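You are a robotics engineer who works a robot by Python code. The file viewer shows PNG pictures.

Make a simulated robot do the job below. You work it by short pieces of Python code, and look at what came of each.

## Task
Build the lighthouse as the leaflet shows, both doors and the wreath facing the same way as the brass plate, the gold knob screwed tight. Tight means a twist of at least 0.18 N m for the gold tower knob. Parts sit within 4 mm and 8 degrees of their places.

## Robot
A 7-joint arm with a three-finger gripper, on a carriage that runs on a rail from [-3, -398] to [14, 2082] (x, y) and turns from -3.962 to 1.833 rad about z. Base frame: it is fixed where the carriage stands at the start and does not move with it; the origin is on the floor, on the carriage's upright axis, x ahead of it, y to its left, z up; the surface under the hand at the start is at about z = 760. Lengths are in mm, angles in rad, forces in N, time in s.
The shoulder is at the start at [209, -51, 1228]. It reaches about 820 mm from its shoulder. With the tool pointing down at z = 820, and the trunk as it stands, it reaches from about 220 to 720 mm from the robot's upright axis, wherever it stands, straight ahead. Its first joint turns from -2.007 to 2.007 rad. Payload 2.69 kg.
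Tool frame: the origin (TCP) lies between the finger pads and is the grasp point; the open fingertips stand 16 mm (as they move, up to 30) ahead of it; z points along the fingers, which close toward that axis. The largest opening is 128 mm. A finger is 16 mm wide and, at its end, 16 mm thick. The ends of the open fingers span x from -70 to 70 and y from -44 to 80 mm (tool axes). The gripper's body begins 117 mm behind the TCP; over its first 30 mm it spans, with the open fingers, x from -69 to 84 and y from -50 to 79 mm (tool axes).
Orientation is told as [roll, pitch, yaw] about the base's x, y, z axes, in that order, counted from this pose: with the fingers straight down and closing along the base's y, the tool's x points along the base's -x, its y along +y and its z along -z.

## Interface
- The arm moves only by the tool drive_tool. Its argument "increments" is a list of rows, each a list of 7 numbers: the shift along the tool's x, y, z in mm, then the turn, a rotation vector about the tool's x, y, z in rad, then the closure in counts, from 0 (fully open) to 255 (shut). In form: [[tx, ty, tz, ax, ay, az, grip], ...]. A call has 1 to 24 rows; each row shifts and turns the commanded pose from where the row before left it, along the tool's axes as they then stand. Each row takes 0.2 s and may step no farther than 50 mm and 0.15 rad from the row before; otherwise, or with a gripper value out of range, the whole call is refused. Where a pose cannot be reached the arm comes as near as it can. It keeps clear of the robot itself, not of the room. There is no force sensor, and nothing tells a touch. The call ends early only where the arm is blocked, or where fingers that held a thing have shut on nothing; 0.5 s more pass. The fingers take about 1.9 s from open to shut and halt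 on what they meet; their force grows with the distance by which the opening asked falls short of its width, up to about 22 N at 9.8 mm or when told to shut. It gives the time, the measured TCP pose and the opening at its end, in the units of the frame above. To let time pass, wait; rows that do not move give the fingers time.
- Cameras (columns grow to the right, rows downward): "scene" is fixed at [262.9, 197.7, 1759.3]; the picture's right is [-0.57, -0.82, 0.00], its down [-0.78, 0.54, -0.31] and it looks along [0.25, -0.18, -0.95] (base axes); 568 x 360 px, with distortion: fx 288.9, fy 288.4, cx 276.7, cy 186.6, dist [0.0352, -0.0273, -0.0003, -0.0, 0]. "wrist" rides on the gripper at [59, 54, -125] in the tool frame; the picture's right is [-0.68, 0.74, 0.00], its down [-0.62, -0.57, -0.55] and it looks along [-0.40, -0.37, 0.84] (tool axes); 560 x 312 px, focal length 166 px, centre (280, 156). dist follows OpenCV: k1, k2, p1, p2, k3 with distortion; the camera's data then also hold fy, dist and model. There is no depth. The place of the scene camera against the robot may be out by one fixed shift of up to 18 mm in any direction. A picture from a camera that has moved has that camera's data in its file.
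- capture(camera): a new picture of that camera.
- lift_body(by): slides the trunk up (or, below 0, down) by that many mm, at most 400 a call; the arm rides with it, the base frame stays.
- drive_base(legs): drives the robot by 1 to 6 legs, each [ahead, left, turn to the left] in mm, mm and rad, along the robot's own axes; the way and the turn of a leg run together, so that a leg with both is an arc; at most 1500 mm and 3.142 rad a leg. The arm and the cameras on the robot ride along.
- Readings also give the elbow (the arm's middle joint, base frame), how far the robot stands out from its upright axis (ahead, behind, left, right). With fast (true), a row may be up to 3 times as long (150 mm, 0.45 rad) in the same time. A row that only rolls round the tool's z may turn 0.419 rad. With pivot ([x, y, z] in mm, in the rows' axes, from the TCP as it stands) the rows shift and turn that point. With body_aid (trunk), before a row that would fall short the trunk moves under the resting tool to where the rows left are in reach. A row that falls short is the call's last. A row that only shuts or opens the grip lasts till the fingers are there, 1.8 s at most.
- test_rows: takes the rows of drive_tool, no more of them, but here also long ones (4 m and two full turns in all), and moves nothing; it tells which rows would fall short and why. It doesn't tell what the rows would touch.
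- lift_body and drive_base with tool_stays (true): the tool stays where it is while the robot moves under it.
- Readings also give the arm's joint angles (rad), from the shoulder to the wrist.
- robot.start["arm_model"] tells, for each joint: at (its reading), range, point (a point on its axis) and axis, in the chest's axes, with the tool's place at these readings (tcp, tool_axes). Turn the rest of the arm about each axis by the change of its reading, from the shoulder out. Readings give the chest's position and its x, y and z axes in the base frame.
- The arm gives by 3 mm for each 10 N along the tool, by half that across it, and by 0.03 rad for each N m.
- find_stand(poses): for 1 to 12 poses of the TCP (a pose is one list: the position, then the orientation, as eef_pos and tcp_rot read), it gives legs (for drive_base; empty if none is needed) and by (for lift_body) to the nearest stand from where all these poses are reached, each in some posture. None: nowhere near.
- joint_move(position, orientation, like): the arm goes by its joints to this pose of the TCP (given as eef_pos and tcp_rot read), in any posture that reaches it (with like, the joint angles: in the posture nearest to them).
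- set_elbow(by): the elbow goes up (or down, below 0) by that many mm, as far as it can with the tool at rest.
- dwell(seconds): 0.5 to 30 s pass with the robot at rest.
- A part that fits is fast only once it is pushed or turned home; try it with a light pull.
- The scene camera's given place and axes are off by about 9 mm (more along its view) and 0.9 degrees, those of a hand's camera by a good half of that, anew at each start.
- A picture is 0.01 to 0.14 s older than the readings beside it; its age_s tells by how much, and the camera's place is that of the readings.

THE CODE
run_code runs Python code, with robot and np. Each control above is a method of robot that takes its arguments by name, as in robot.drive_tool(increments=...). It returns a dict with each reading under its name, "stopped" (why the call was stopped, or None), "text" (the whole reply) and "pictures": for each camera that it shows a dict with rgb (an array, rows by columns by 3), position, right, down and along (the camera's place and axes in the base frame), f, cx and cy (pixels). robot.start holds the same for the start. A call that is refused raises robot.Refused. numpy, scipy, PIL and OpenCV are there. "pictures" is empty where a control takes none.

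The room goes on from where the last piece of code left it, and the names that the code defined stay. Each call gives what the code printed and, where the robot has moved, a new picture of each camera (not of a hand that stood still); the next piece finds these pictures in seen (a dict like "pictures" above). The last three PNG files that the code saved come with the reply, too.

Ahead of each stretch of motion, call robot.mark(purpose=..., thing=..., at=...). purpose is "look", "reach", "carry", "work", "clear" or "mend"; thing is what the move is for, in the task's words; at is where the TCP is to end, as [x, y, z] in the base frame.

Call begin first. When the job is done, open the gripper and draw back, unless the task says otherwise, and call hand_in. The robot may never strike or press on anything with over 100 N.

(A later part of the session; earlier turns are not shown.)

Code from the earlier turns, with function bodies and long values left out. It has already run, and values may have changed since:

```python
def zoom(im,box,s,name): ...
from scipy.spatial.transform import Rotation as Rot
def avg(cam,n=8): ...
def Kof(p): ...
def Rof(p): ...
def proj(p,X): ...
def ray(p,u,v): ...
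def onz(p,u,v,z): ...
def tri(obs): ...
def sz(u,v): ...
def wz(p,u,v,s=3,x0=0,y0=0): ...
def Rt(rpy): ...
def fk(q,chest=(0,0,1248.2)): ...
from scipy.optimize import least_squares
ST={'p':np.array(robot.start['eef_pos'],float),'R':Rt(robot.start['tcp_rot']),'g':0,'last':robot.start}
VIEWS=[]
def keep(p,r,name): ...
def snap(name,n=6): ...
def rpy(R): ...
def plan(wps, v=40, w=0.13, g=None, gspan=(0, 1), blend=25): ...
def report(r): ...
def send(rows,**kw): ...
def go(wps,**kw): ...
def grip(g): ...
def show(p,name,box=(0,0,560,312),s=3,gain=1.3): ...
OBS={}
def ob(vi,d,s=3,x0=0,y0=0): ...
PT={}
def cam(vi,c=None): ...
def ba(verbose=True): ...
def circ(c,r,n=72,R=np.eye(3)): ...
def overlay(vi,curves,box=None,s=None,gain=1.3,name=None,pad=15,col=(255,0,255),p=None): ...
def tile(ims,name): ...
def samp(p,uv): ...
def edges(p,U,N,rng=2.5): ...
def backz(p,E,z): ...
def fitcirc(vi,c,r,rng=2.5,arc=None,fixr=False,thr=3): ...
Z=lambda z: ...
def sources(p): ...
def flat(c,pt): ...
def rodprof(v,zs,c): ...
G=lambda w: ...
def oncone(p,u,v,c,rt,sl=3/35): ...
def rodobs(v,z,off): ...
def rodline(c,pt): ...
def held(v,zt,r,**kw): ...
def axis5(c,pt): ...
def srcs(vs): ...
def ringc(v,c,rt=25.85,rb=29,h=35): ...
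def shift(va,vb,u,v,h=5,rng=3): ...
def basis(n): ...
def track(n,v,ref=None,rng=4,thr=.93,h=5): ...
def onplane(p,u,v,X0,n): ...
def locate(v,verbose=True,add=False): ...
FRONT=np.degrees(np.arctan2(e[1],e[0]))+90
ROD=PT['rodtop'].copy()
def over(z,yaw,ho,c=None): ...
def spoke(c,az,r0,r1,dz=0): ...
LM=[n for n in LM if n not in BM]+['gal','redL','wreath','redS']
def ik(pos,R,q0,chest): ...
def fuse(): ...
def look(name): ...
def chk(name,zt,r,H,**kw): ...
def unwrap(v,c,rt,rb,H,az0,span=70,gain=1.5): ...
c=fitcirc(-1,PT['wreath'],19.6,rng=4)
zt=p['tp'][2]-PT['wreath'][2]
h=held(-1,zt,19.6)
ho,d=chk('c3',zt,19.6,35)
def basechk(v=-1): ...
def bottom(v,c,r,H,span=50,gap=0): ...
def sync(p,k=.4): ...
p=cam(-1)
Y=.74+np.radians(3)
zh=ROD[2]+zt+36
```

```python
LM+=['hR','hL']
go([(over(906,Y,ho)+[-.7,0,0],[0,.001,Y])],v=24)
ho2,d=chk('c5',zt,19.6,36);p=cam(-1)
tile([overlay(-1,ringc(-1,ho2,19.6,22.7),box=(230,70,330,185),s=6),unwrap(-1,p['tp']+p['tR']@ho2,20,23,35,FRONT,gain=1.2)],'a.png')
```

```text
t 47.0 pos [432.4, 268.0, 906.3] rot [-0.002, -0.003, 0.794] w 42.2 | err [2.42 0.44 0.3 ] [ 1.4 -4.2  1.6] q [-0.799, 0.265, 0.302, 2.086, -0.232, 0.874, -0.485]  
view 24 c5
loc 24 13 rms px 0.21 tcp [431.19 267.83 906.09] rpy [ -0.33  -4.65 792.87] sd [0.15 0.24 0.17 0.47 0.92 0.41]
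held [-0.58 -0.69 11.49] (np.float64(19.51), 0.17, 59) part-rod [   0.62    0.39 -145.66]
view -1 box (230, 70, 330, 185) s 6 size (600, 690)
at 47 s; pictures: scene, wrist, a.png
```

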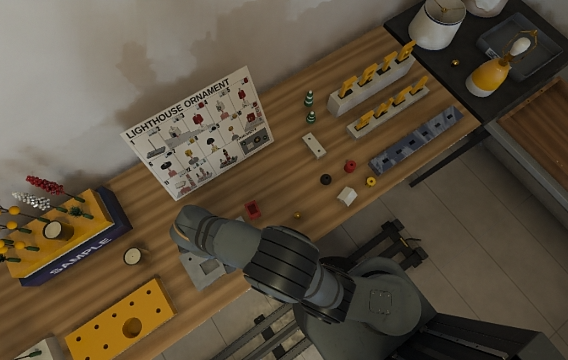

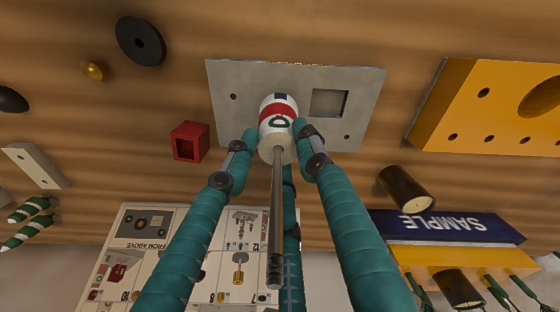

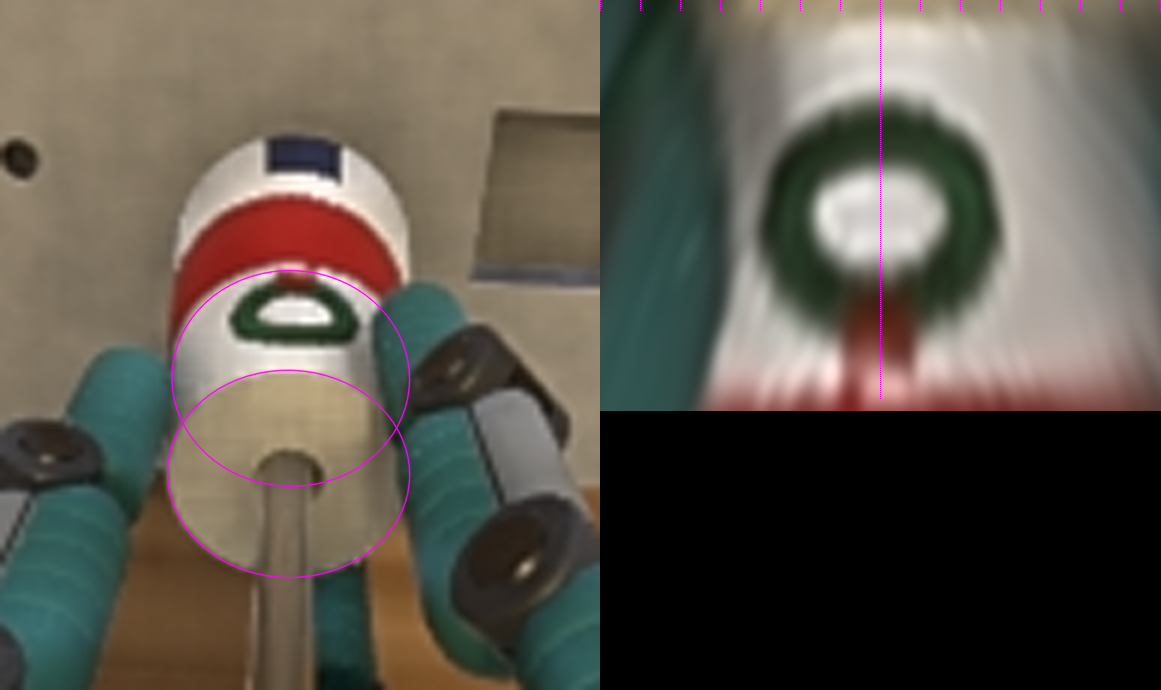

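```python
print(PT['redS'],tri([wz(cam(13),125,203),wz(cam(1),667,92),wz(cam(7),80,177)]))
robot.mark(purpose='clear',thing='white ring with the wreath',at=[431,268,1055])
grip(G(56));p=look('c6');print(fitcirc(-1,np.r_[ROD[:2],786.5+108],19.6,rng=4))
robot.mark(purpose='reach',thing='small red ring',at=[425,-259,809])
xy=PT['redS'][:2]
rows=plan([((431,267.5,1062),Y),((440,170,1062),0.6),(np.r_[xy,900],0.1),(np.r_[xy,850],0.1)],v=44,blend=28)
t=robot.test_rows(increments=rows[:24])['text'];print(len(rows),t)
if 'every row' in t:
    send(rows);p=look('d1');c=fitcirc(-1,np.r_[xy,796],16.5,rng=4);print(c);show(p,'a.png')
```

```text
[ 424.44 -257.95  795.93] (array([ 399.15, -325.21,  761.13]), [array([-1.3, -0.3]), array([0.2, 0.8]), array([ 0.2, -0.4])])
t 47.8 pos [431.9, 267.4, 905.6] rot [-0.002, -0.001, 0.794] w 55.9 | err [ 1.44 -0.26 -0.44] [-0.9 -1.8  1.5] q [-0.799, 0.265, 0.304, 2.087, -0.229, 0.871, -0.485]  
view 25 c6
loc 25 13 rms px 0.21 tcp [431.16 267.98 904.98] rpy [ -0.31  -3.83 793.36] sd [0.15 0.24 0.16 0.46 0.9  0.4 ]
(array([432.39, 268.02, 894.5 ]), np.float64(19.61), 0.11, 70)
19 every row is in reach
t 52.1 pos [424.7, -262.1, 849.4] rot [-0.001, 0.004, 0.097] w 55.9 | err [ 0.26 -4.15 -0.6 ] [-1.4  3.9 -3. ] q [0.22, 0.599, 0.463, 2.128, -0.171, 0.641, -1.073]  
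view 26 d1
loc 26 2 rms px 0.17 tcp [ 424.98 -261.84  848.65] rpy [-0.87  4.95 96.34] sd [0.3  0.27 0.42 1.76 1.6  1.57]
(array([ 424.69, -258.52,  796.  ]), np.float64(16.57), 0.15, 65)
at 52 s; pictures: scene, wrist, a.png
```

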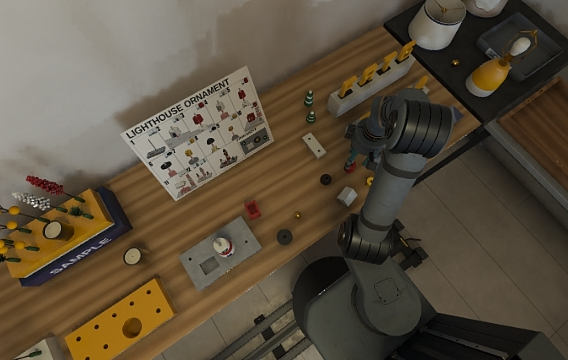

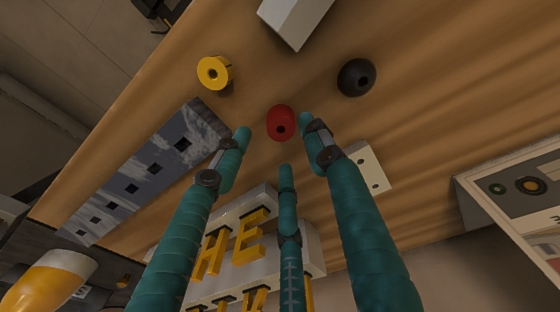

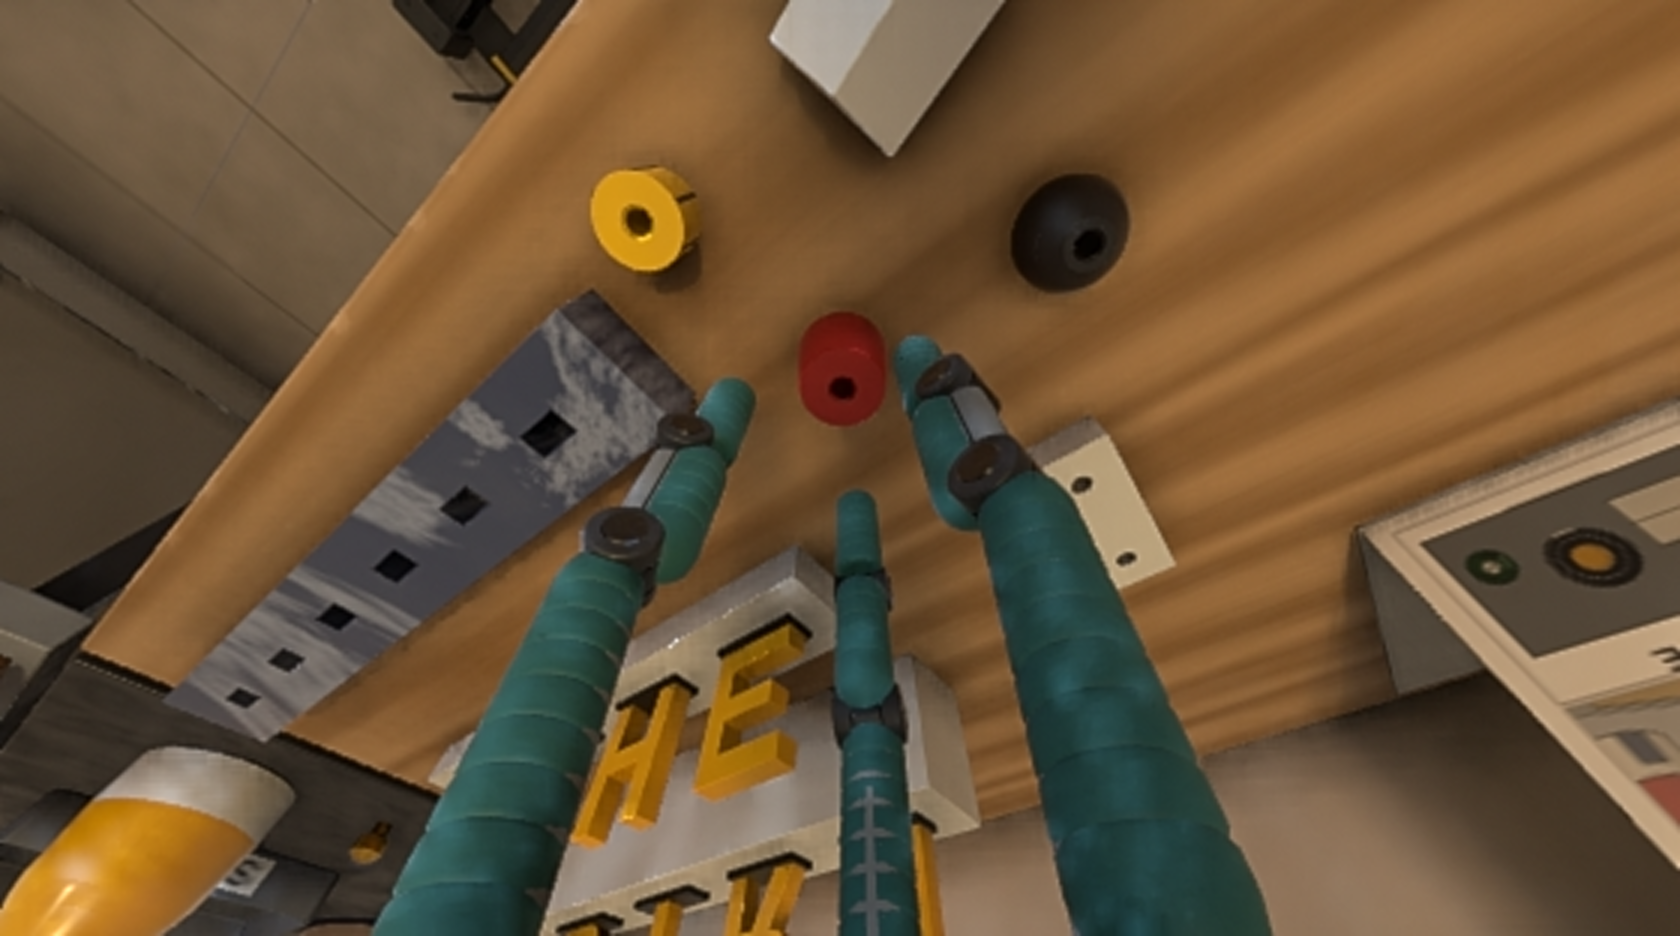

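```python
HIST=[]
def sync(p):
    HIST.append([ST['p'].copy(),ST['R'].copy(),p['tp'].copy(),p['tR'].copy()]);o=ST['p'].copy();n=len(HIST)
    def res(x):
        Q=Rot.from_rotvec(x[3:]/1000).as_matrix()
        return np.concatenate([x/[1.5,1.5,1.5,3,3,3]*(1 if n<4 else .3)]+[.93**(n-1-i)*np.r_[(o+x[:3]+Q@(h[0]-o)-h[2])/1.2,Rot.from_matrix(Q@h[1]@h[3].T).as_rotvec()*1000/3.5] for i,h in enumerate(HIST)])
    x=least_squares(res,np.zeros(6)).x;Q=Rot.from_rotvec(x[3:]/1000).as_matrix()
    for h in HIST: h[0]=o+x[:3]+Q@(h[0]-o);h[1]=Q@h[1]
    ST['p'],ST['R']=HIST[-1][0].copy(),HIST[-1][1].copy();print('   lag',p['tp']-ST['p'],np.round(Rot.from_matrix(p['tR']@ST['R'].T).as_rotvec()*1000,1))
ob(26,dict(lant=(638,221),dome=(1089,243)));ob(7,dict(lant=(21,68)));ob(13,dict(dome=(515,303)))
LM.remove('redS');AX=np.array([-.55,-.6,0])
sync(cam(-1))
go([(over(809,.1,AX,c[0]),.1)],v=25);grip(G(27));p=look('d2');zt=p['tp'][2]-796;h=held(-1,zt,16.5);print(h)
robot.mark(purpose='carry',thing='small red ring',at=[431,267,943])
zh=ROD[2]+zt+36
go([(ST['p']+[0,2,65],None),((436,180,zh+24),.65),(over(zh+22,.74,h[0]),.74),(over(zh+6,.74,h[0]),.74)],blend=18,v=44)
ho,d=chk('d3',zt,16.5,36);basechk()
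tile([overlay(v,ringc(v,ho,16.5,19.8,36),box=(230,70,330,185),s=6) for v in (-2,-1)],'a.png')
```

```text
lag [ 0.13 -0.91 -0.32] [-0.6  2.1 -1.6]
t 53.2 pos [421.2, -256.4, 811.8] rot [-0.003, 0.004, 0.097] w 55.9 | err [-2.88  1.58  2.8 ] [-3.4  3.7 -3. ] q [0.195, 0.628, 0.565, 2.175, -0.127, 0.463, -1.03]  
t 54.2 pos [421.0, -256.2, 811.9] rot [-0.003, 0.003, 0.097] w 35.6 | err [-3.08  1.78  2.9 ] [-3.3  2.7 -3. ] q [0.195, 0.628, 0.565, 2.176, -0.127, 0.463, -1.03]  
view 27 d2
loc 27 2 rms px 0.13 tcp [ 421.72 -256.2   810.17] rpy [-1.98  4.16 98.1 ] sd [0.43 0.29 0.38 1.78 1.61 1.59]
   lag [-1.44  1.39  0.81] [-1.6  2.1 -0.9]
(array([-0.28, -0.65, 14.17]), (np.float64(16.14), 0.2, 63), array([277.45, 148.  ]))
t 58.0 pos [426.9, 269.5, 1060.8] rot [-0.003, -0.001, 0.74] w 35.6 | err [-4.09  1.69  0.37] [-1.5 -2.8 -0. ] q [-0.757, 0.188, 0.105, 1.651, -0.501, 1.658, -0.67]  
view 28 d3
loc 28 29 rms px 0.15 tcp [ 426.81  269.63 1061.78] rpy [  0.25   0.81 740.91] sd [0.25 0.24 0.21 0.48 0.84 0.41]
   lag [-2.4   1.19  0.88] [-0.3  0.6 -0.5]
held [-0.43 -0.57 14.17] (np.float64(16.32), 0.24, 60) part-rod [-4.16  1.97  7.35]
base [array([ 0.15, -0.12]), array([-0.19, -0.02])]
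view -2 box (230, 70, 330, 185) s 6 size (600, 690)
view -1 box (230, 70, 330, 185) s 6 size (600, 690)
at 58 s; pictures: scene, wrist, a.png
```

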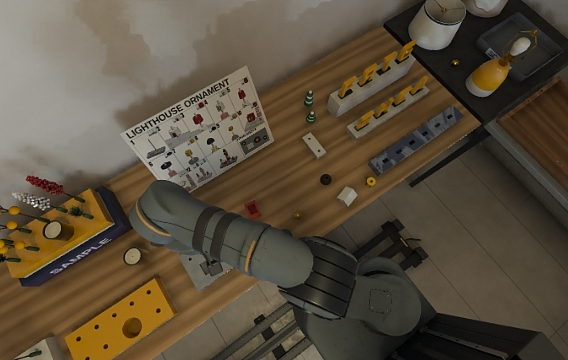

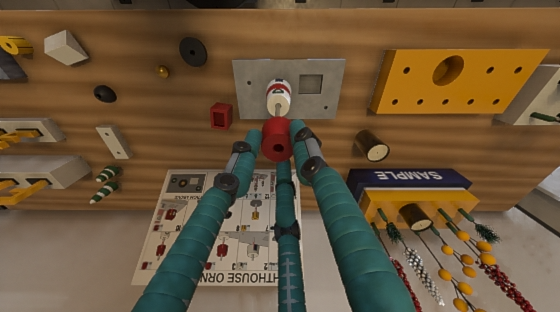

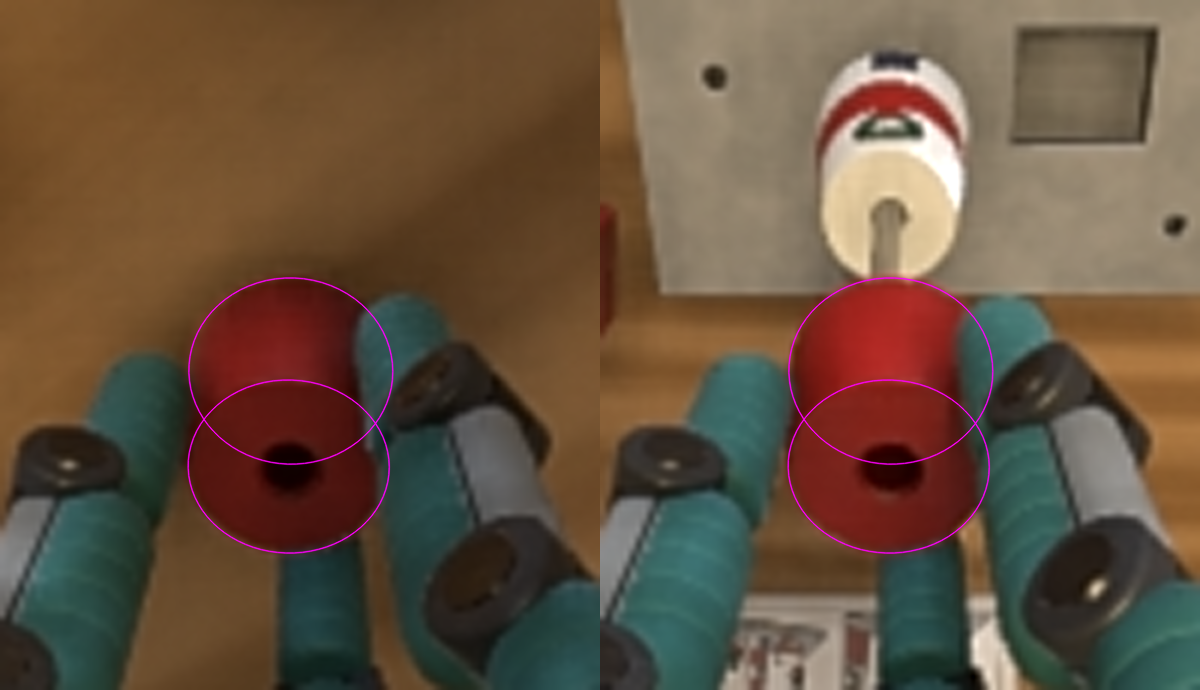

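```python
off=np.array([.9,-.2,0])
go([(over(zh+3,.74,ho)+off,.74)],v=4)
ho2,d=chk('d4',zt,16.5,36)
def thread(name,zt,r,H,d,depth=4.5,**kw):
    k=.8 if np.hypot(*d[:2])>.7 else 0;xy=ST['p'][:2]-k*d[:2];z0=ST['p'][2]
    go([(np.r_[xy,z0-max(.3,d[2]-1.8)],None),(np.r_[xy,z0-d[2]-depth],None)],v=4,blend=1)
    return chk(name,zt,r,H,**kw)
if np.hypot(*d[:2])<2.2: ho2,d=thread('d5',zt,16.5,36,d)
```

```text
t 58.7 pos [429.8, 268.6, 1059.1] rot [0.0, 0.002, 0.738] w 35.6 | err [-2.03  1.16  1.67] [-1.3  1.5 -2. ] q [-0.752, 0.19, 0.11, 1.656, -0.494, 1.644, -0.67]  
view 29 d4
loc 29 30 rms px 0.14 tcp [ 429.69  268.52 1059.14] rpy [  0.22  -2.75 740.65] sd [0.23 0.23 0.2  0.46 0.78 0.38]
   lag [-0.81  0.71  0.94] [ 1.2 -1.  -0.8]
held [-0.43 -0.64 14.17] (np.float64(16.37), 0.21, 62) part-rod [-1.11  0.93  4.71]
t 59.6 pos [432.8, 266.2, 1049.6] rot [-0.002, 0.0, 0.738] w 35.6 | err [ 1.42 -0.86  0.6 ] [-2.3 -0.5 -3.4] q [-0.752, 0.197, 0.112, 1.695, -0.473, 1.59, -0.656]  
view 30 d5
loc 30 31 rms px 0.12 tcp [ 431.86  266.75 1049.8 ] rpy [ -1.2   -2.81 740.89] sd [0.22 0.22 0.2  0.45 0.78 0.37]
   lag [ 0.37 -0.22  0.54] [-0.  -1.6 -0.3]
held [-0.47 -0.58 14.17] (np.float64(16.35), 0.27, 62) part-rod [ 1.11 -0.82 -4.63]
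at 60 s; pictures: scene, wrist
```

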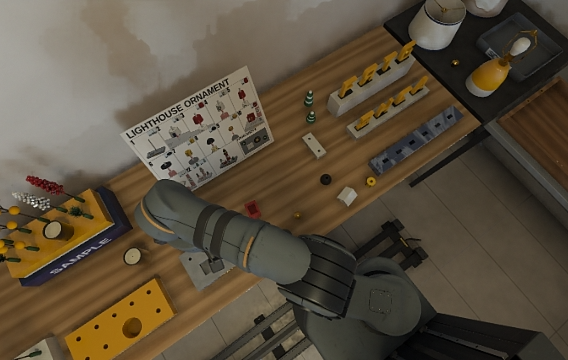

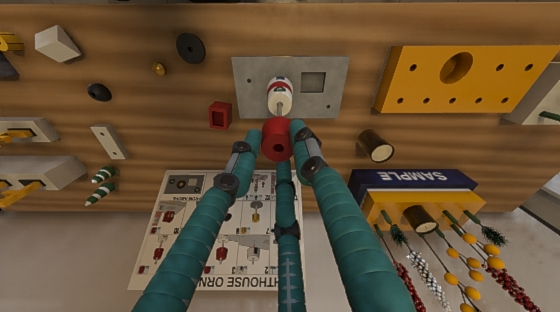

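```python
go([(over(894.5+zt+36,.74,ho)+[-.6,0,0],.74)],v=24)
ho2,d=chk('d6',zt,16.5,36)
robot.mark(purpose='clear',thing='small red ring',at=[431,268,1055])
grip(G(60));p=look('d7');print(fitcirc(-1,np.r_[ROD[:2],786.5+144],16.5,rng=3));show(p,'a.png',(200,50,370,230),5)
xy=PT['gal'][:2];print(PT['gal'])
robot.mark(purpose='reach',thing='black gallery disc',at=[351,86,793])
rows=plan([((431,267.5,1066),.74),((400,190,1055),0.55),(np.r_[xy,900],0.2),(np.r_[xy,835],0.2)],v=44,blend=24,g=G(74))
t=robot.test_rows(increments=rows+[[0,0,42,0,0,0,100]])['text'];print(len(rows),t)
if 'every row' in t:
    send(rows);p=look('e1');c=fitcirc(-1,PT['gal'],27,rng=4);print(c);show(p,'b.png')
```

```text
t 61.2 pos [432.0, 267.2, 945.0] rot [-0.003, 0.0, 0.739] w 35.6 | err [ 1.67 -0.44  0.33] [-2.2 -2.  -1. ] q [-0.791, 0.25, 0.229, 2.004, -0.29, 1.063, -0.48]  
view 31 d6
loc 31 15 rms px 0.17 tcp [431.45 267.99 944.52] rpy [ -1.8   -1.05 739.97] sd [0.18 0.24 0.19 0.48 0.9  0.43]
   lag [ 0.81  0.27 -0.11] [-0.5 -1.5  0.2]
held [-0.29 -0.67 14.17] (np.float64(16.3), 0.25, 55) part-rod [   0.57    0.15 -109.91]
t 61.9 pos [432.0, 269.4, 944.4] rot [-0.003, 0.0, 0.739] w 60.8 | err [ 1.36  1.68 -0.23] [-2.1 -1.5 -0.7] q [-0.792, 0.25, 0.229, 2.005, -0.29, 1.059, -0.48]  
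view 32 d7
loc 32 17 rms px 0.16 tcp [431.75 269.02 943.87] rpy [ -2.27  -1.4  740.46] sd [0.16 0.21 0.16 0.47 0.8  0.39]
   lag [ 0.86  1.03 -0.59] [-0.5 -1.6  0.8]
(array([432.34, 267.95, 930.5 ]), np.float64(16.42), 0.17, 65)
[352.16  86.88 775.93]
13 every row is in reach
t 65.1 pos [353.5, 86.6, 836.6] rot [0.001, 0.0, 0.203] w 71.8 | err [ 1.34 -0.28  1.6 ] [1.  0.2 3. ] q [-1.066, 1.295, 0.318, 2.536, -0.08, 0.333, -0.518]  
view 33 e1
loc 33 3 rms px 0.32 tcp [352.77  87.9  835.76] rpy [  2.96   0.86 204.71] sd [0.26 0.26 0.39 1.39 1.66 1.18]
   lag [0.48 0.81 0.63] [2.3 1.1 4. ]
(array([352.57,  86.27, 775.93]), np.float64(27.05), 0.13, 63)
at 65 s; pictures: scene, wrist, a.png, b.png
```

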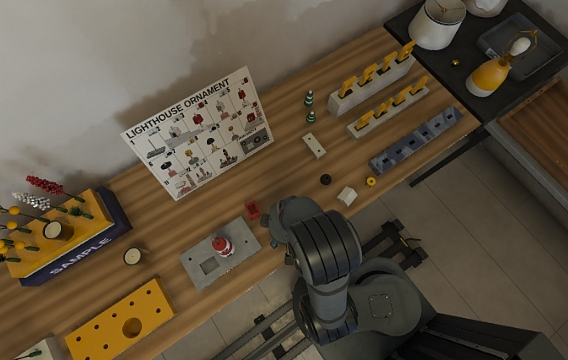

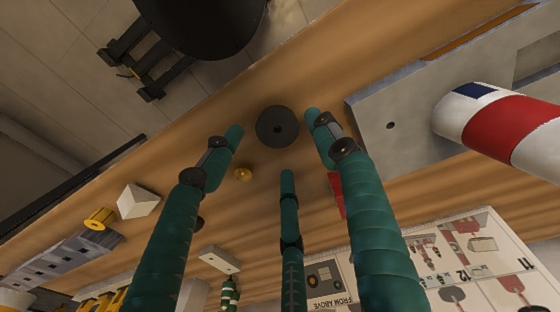

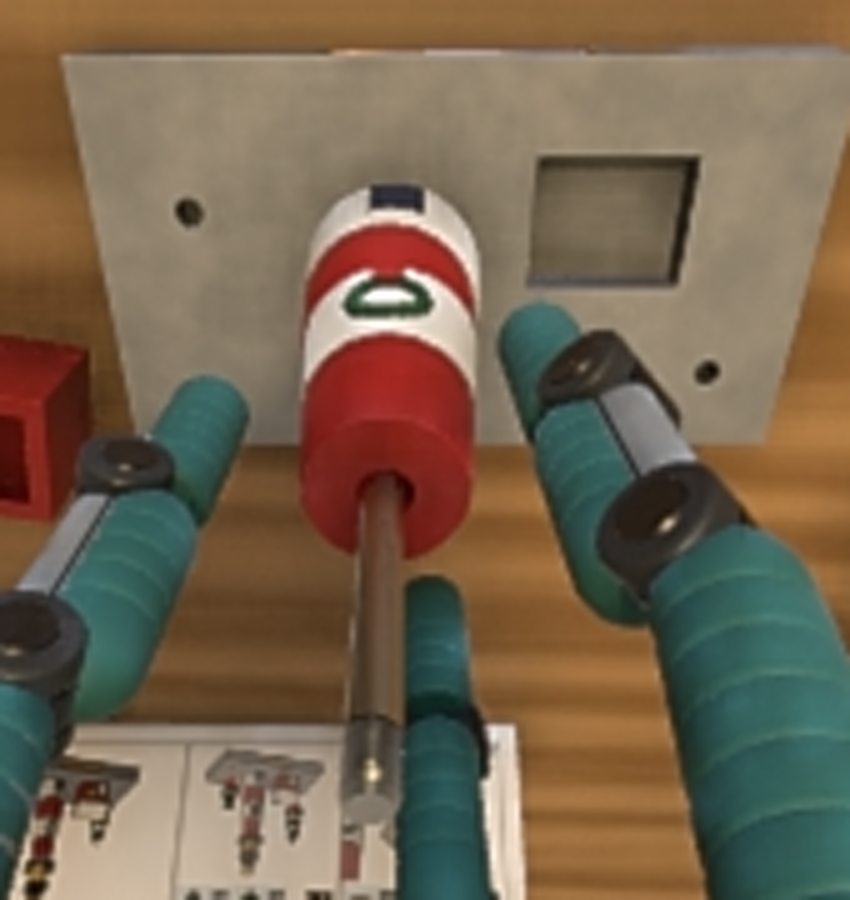

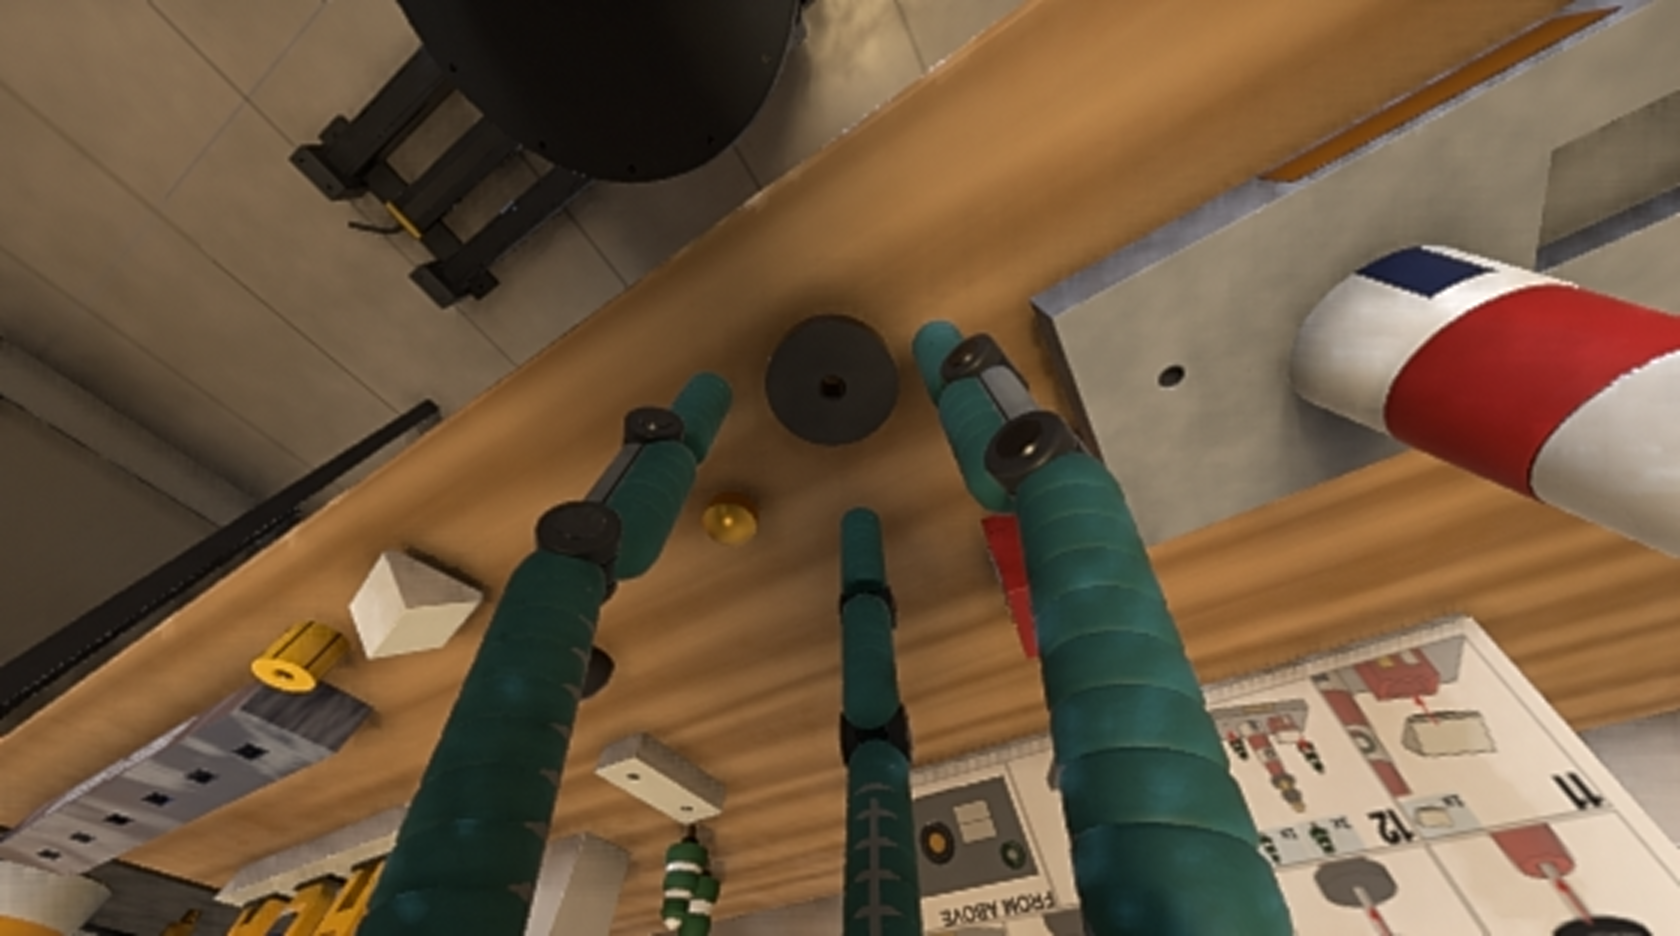

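```python
ob(33,dict(lant=(285,675)))
for n in ('lant','dome'):
    PT[n],e=tri([(cam(v),*OBS[(v,b)]) for v,b in OBS if b==n and v!='s']);print(n,PT[n],e)
print(fitcirc(26,PT['lant'],16))
g=PT['gal'];l=PT['lant'];dm=PT['dome'];at=lambda c,z:np.r_[c[:2],z]
tile([overlay(v,[circ(g,27),circ(at(g,760.3),27)],s=6,gain=2) for v in (11,13,3)],'a.png')
tile([overlay(v,[circ(l,15),circ(at(l,760.3),15)],s=8) for v in (26,33,7)],'b.png')
tile([overlay(v,[circ(dm,8),circ(at(dm,760.3),20),circ(at(dm,770),18)],s=7,gain=2.5,pad=8) for v in (26,13,18,20)],'c.png')
```

```text
lant [ 337.22 -279.04  786.35] [array([1. , 0.7]), array([0.1, 0. ]), array([-0.9, -0.1])]
dome [ 437.78 -158.83  782.73] [array([0.2, 0.1]), array([ 0.3, -0.2]), array([-0.6,  0.2]), array([0.1, 0.4])]
(array([ 336.37, -279.94,  786.35]), np.float64(15.68), 0.09, 71)
view 11 box (91, 0, 179, 79) s 6 size (528, 474)
view 13 box (334, 0, 424, 59) s 6 size (540, 354)
view 3 box (432, 0, 538, 71) s 6 size (636, 426)
view 26 box (183, 40, 248, 104) s 8 size (520, 512)
view 33 box (68, 191, 130, 244) s 8 size (496, 424)
view 7 box (0, 0, 48, 47) s 8 size (384, 376)
view 26 box (329, 50, 382, 103) s 7 size (371, 371)
view 13 box (154, 73, 202, 119) s 7 size (336, 322)
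view 18 box (0, 95, 38, 136) s 7 size (266, 287)
view 20 box (106, 0, 170, 63) s 7 size (448, 441)
at 65 s; pictures: a.png, b.png, c.png
```

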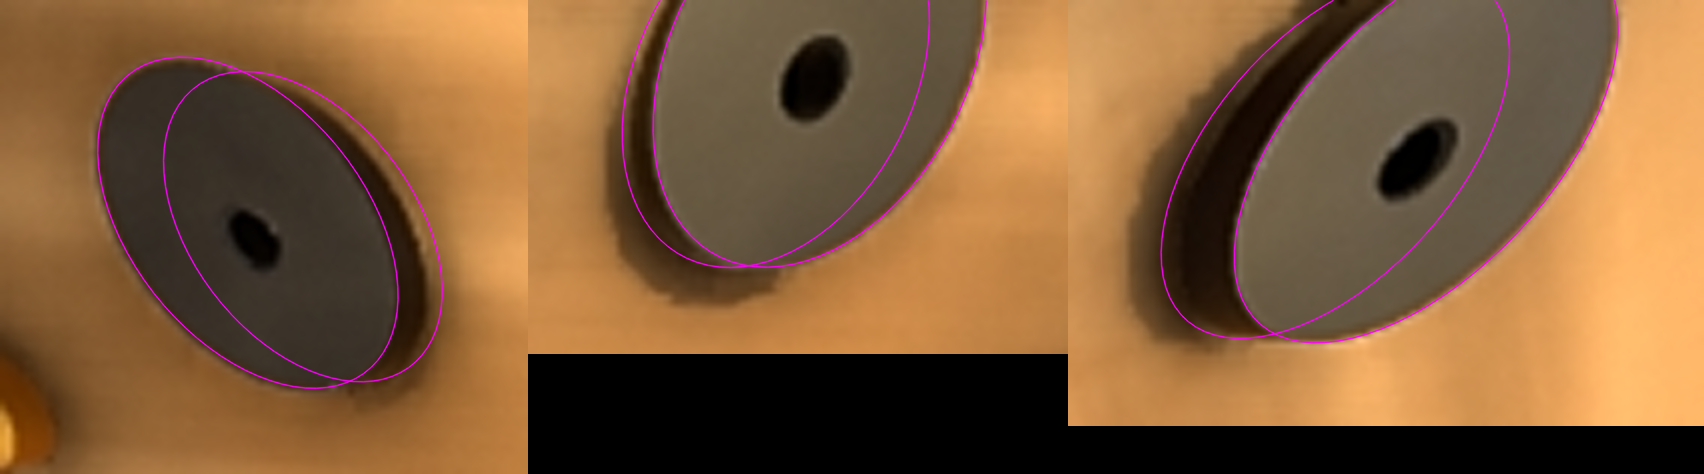

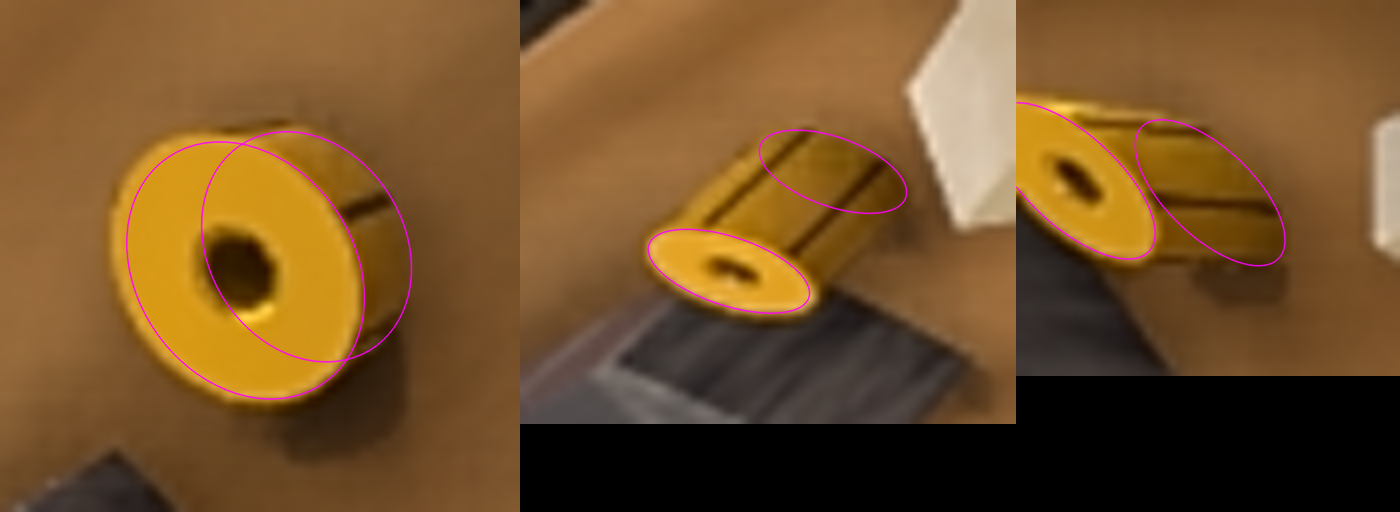

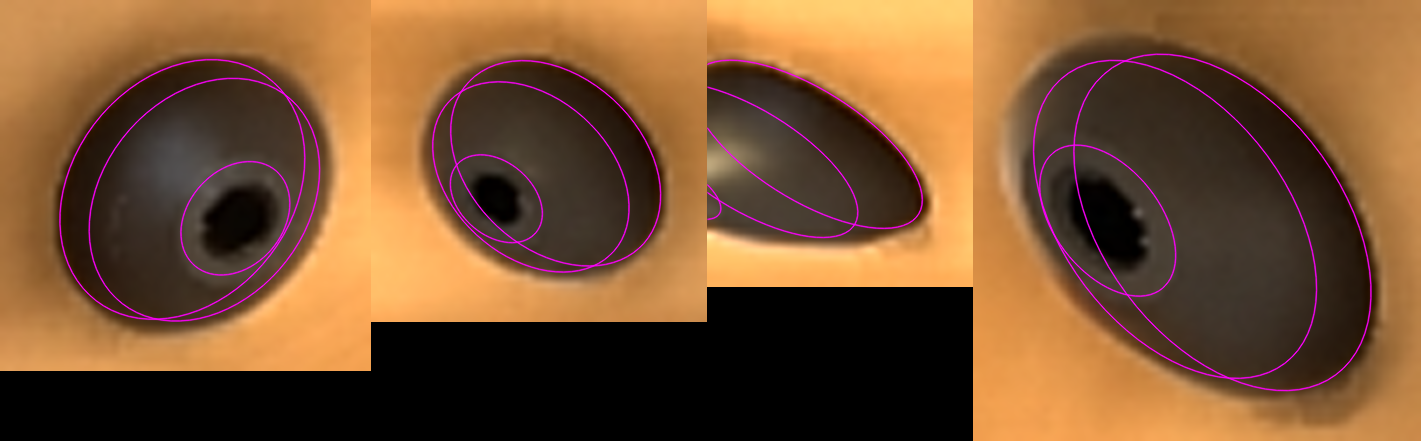

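```python
LM.remove('gal')
go([(over(792.5,.2,AX,c[0]),.2)],v=22);grip(G(46.5));p=look('e2');zt=p['tp'][2]-776;h=held(-1,zt,27);print(h)
show(p,'a.png',(200,70,370,210),5,2)
```

```text
t 66.3 pos [351.9, 86.6, 793.6] rot [-0.001, 0.0, 0.203] w 71.8 | err [-0.01 -0.15  1.1 ] [-1.  -0.2  3. ] q [-1.25, 1.508, 0.531, 2.435, -0.047, 0.202, -0.515]  
t 67.0 pos [351.8, 86.6, 793.5] rot [-0.001, 0.0, 0.203] w 52.7 | err [-0.11 -0.15  1.  ] [-1.  -0.2  3. ] q [-1.25, 1.508, 0.531, 2.436, -0.047, 0.201, -0.515]  
view 34 e2
loc 34 2 rms px 0.16 tcp [352.21  86.36 792.61] rpy [  0.15  -0.62 203.43] sd [0.45 0.46 0.41 1.46 1.6  1.31]
   lag [ 0.21 -0.3   0.09] [ 0.3 -0.5  2.9]
(array([-0.72, -0.61, 16.61]), (np.float64(27.12), 0.12, 54), array([277.81, 147.  ]))
at 67 s; pictures: scene, wrist, a.png
```

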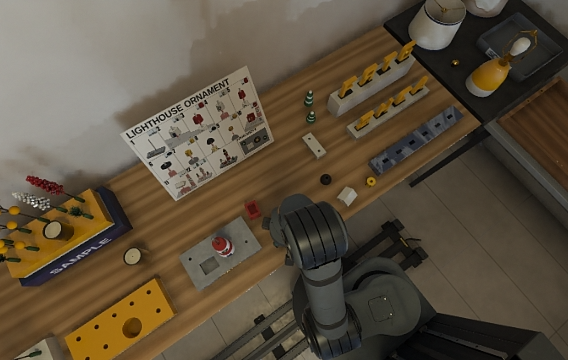

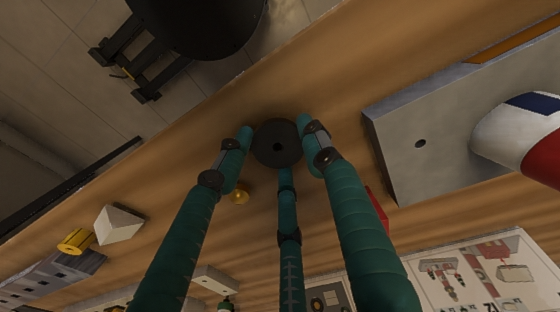

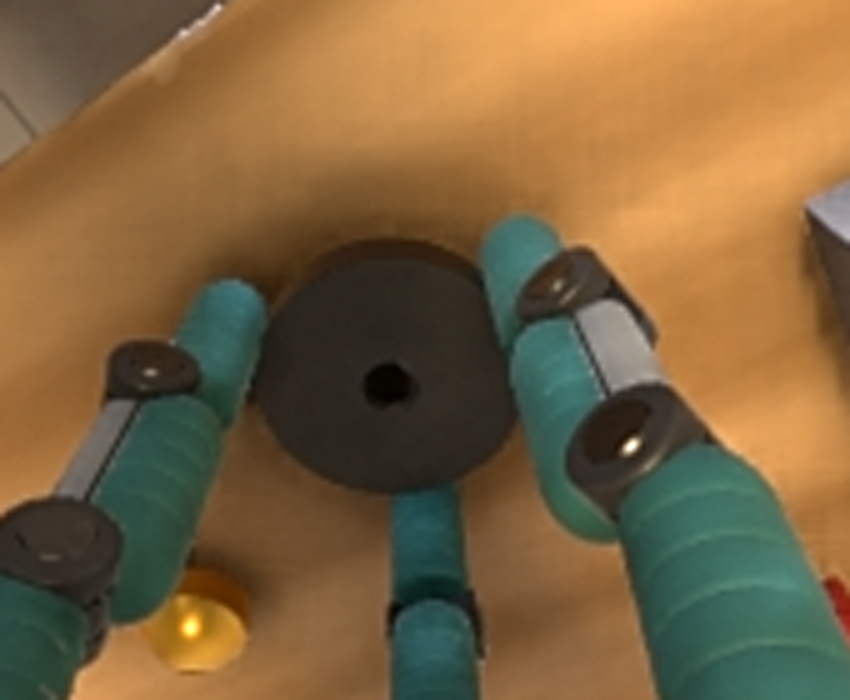

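```python
robot.mark(purpose='carry',thing='black gallery disc',at=[431,267,963])
H=16;zh=ROD[2]+zt+H
go([(ST['p']+[4,2,70],None),((405,195,zh+24),.65),(over(zh+22,.74,h[0]),.74),(over(zh+5,.74,h[0])+[.5,-.2,0],.74)],blend=18,v=42)
ho,d=chk('e3',zt,27,H);basechk()
tile([overlay(v,ringc(v,ho,27,27,11),box=(230,70,330,185),s=6) for v in (-2,-1)],'a.png')
```

```text
t 69.8 pos [430.1, 265.0, 1042.6] rot [-0.004, 0.003, 0.737] w 53.3 | err [-1.1  -2.28  0.73] [-5.  -0.5 -3. ] q [-1.232, 0.873, 0.246, 1.538, -0.489, 1.623, -0.862]  
view 35 e3
loc 35 31 rms px 0.15 tcp [ 429.04  265.97 1042.86] rpy [ -1.66   2.42 739.04] sd [0.23 0.23 0.21 0.46 0.82 0.4 ]
   lag [-1.75 -1.1   0.82] [-2.8  0.9 -1. ]
held [-0.55 -0.55 16.61] (np.float64(26.93), 0.12, 58) part-rod [-1.84 -1.67  5.99]
base [array([ 0.26, -0.14]), array([-0.23, -0.17])]
view -2 box (230, 70, 330, 185) s 6 size (600, 690)
view -1 box (230, 70, 330, 185) s 6 size (600, 690)
at 70 s; pictures: scene, wrist, a.png
```

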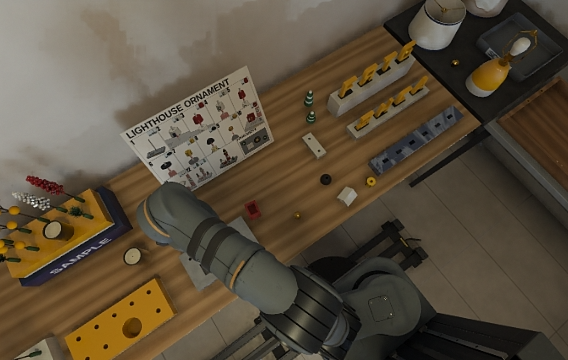

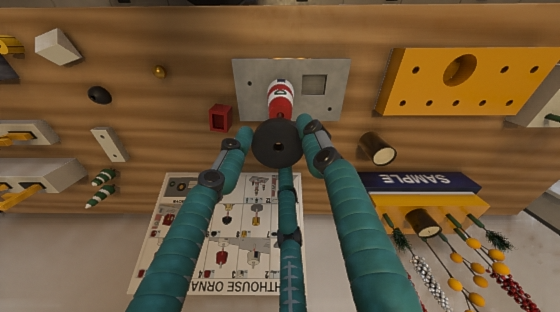

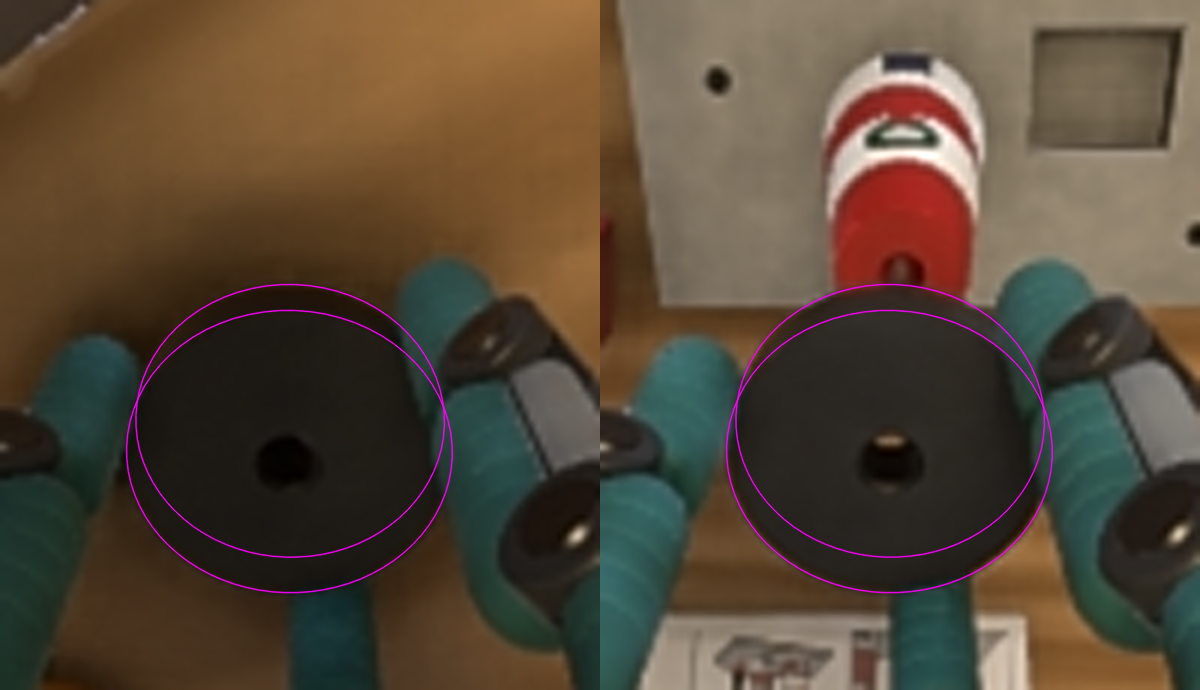

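```python
def thread(name,zt,r,H,d,depth=4.5,k=.55,**kw):
    xy=ST['p'][:2]-k*d[:2];z0=ST['p'][2]
    go([(np.r_[xy,z0-max(.3,d[2]-3)],None),(np.r_[xy,z0-d[2]-depth+.7],None)],v=4,blend=1)
    return chk(name,zt,r,H,**kw)
ho2,d=thread('e4',zt,27,H,d)
show(VIEWS[-1],'a.png',(230,70,330,185),6,1.6)
```

```text
t 71.0 pos [430.9, 267.6, 1030.8] rot [-0.004, 0.003, 0.737] w 53.3 | err [-0.9  -0.39 -1.45] [-4.9 -0.3 -3.1] q [-1.241, 0.881, 0.26, 1.559, -0.469, 1.576, -0.843]  
view 36 e4
loc 36 31 rms px 0.13 tcp [ 431.41  268.12 1032.36] rpy [ -3.85  -1.28 737.69] sd [0.22 0.22 0.2  0.44 0.79 0.39]
   lag [-0.3  0.1  0.1] [-1.6 -2.7 -2.1]
held [-0.58 -0.53 16.61] (np.float64(26.95), 0.14, 60) part-rod [ 0.67  0.53 -4.51]
at 71 s; pictures: scene, wrist, a.png
```

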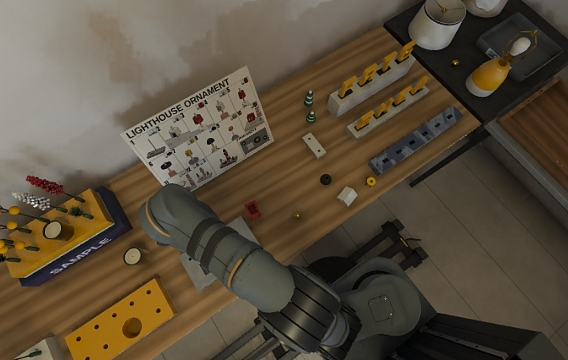

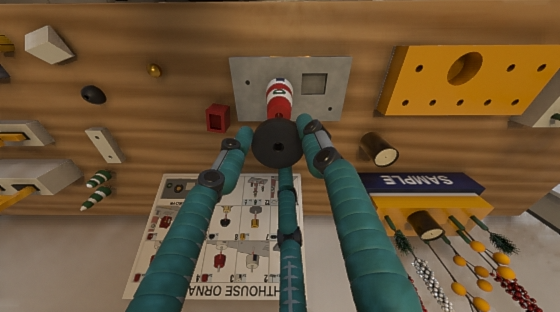

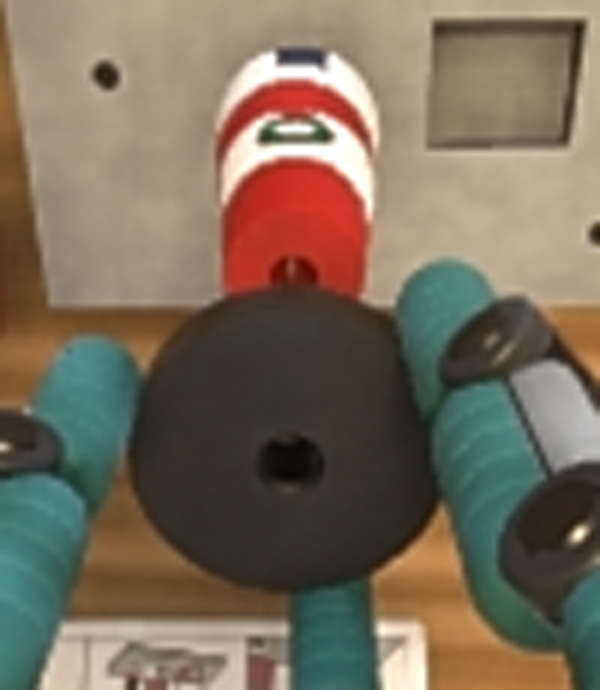

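```python
go([(over(930.5+zt+H,.74,ho)+[-.2,0,0],.74)],v=22)
ho2,d=chk('e5',zt,27,H)
robot.mark(purpose='clear',thing='black gallery disc',at=[431,268,1055])
grip(G(68));p=look('e6');print(fitcirc(-1,np.r_[ROD[:2],946.5],27,rng=3));show(p,'a.png',(200,50,370,230),5)
xy=np.array([336.5,-279.8])
robot.mark(purpose='reach',thing='yellow lantern',at=[336,-280,799])
rows=plan([((431,267.5,1062),.74),((425,170,1058),0.6),(np.r_[xy,900],0.0),(np.r_[xy,842],0.0)],v=44,blend=24,g=G(52),gspan=(.3,.8))
t=robot.test_rows(increments=rows+[[0,0,42,0,0,0,100]])['text'];print(len(rows),t)
if 'every row' in t:
    send(rows);p=look('f1');c=fitcirc(-1,np.r_[xy,786.5],15.6,rng=4);print(c);show(p,'b.png')
```

```text
t 72.4 pos [431.3, 267.4, 963.1] rot [-0.004, 0.002, 0.737] w 53.3 | err [ 0.64 -0.15 -0.01] [-4.3 -1.2 -3. ] q [-1.367, 1.038, 0.368, 1.7, -0.356, 1.262, -0.757]  
view 37 e5
loc 37 16 rms px 0.15 tcp [431.14 267.82 963.07] rpy [ -2.75  -0.53 737.41] sd [0.2  0.25 0.2  0.51 0.94 0.44]
   lag [ 0.38  0.23 -0.02] [-1.4 -1.9 -2.2]
held [-0.52 -0.51 16.61] (np.float64(26.94), 0.13, 50) part-rod [  0.3    0.22 -73.8 ]
t 73.2 pos [431.3, 267.4, 963.0] rot [-0.004, 0.002, 0.737] w 67.2 | err [ 0.53 -0.19 -0.09] [-4.1 -0.8 -2.6] q [-1.367, 1.038, 0.368, 1.7, -0.354, 1.262, -0.757]  
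view 38 e6
loc 38 14 rms px 0.17 tcp [431.16 267.93 963.01] rpy [ -3.04  -1.47 738.08] sd [0.21 0.26 0.2  0.53 0.97 0.46]
   lag [ 0.32  0.3  -0.07] [-0.9 -2.3 -1.2]
(array([431.9 , 267.89, 946.5 ]), np.float64(26.92), 0.1, 57)
19 every row is in reach
t 77.5 pos [337.1, -281.0, 841.4] rot [0.0, 0.003, 0.002] w 52.2 | err [ 0.6 -1.2 -0.6] [-0.  3.  2.] q [-0.503, 1.698, 0.66, 1.761, -0.225, 0.84, -1.412]  
view 39 f1
loc 39 2 rms px 0.16 tcp [ 337.14 -281.32  841.34] rpy [-0.93  4.53  1.57] sd [0.46 0.35 0.4  1.75 1.45 1.45]
   lag [ 0.37 -1.25 -0.58] [-1.  4.  1.]
(array([ 336.57, -279.96,  786.5 ]), np.float64(15.68), 0.12, 70)
at 77 s; pictures: scene, wrist, a.png, b.png
```

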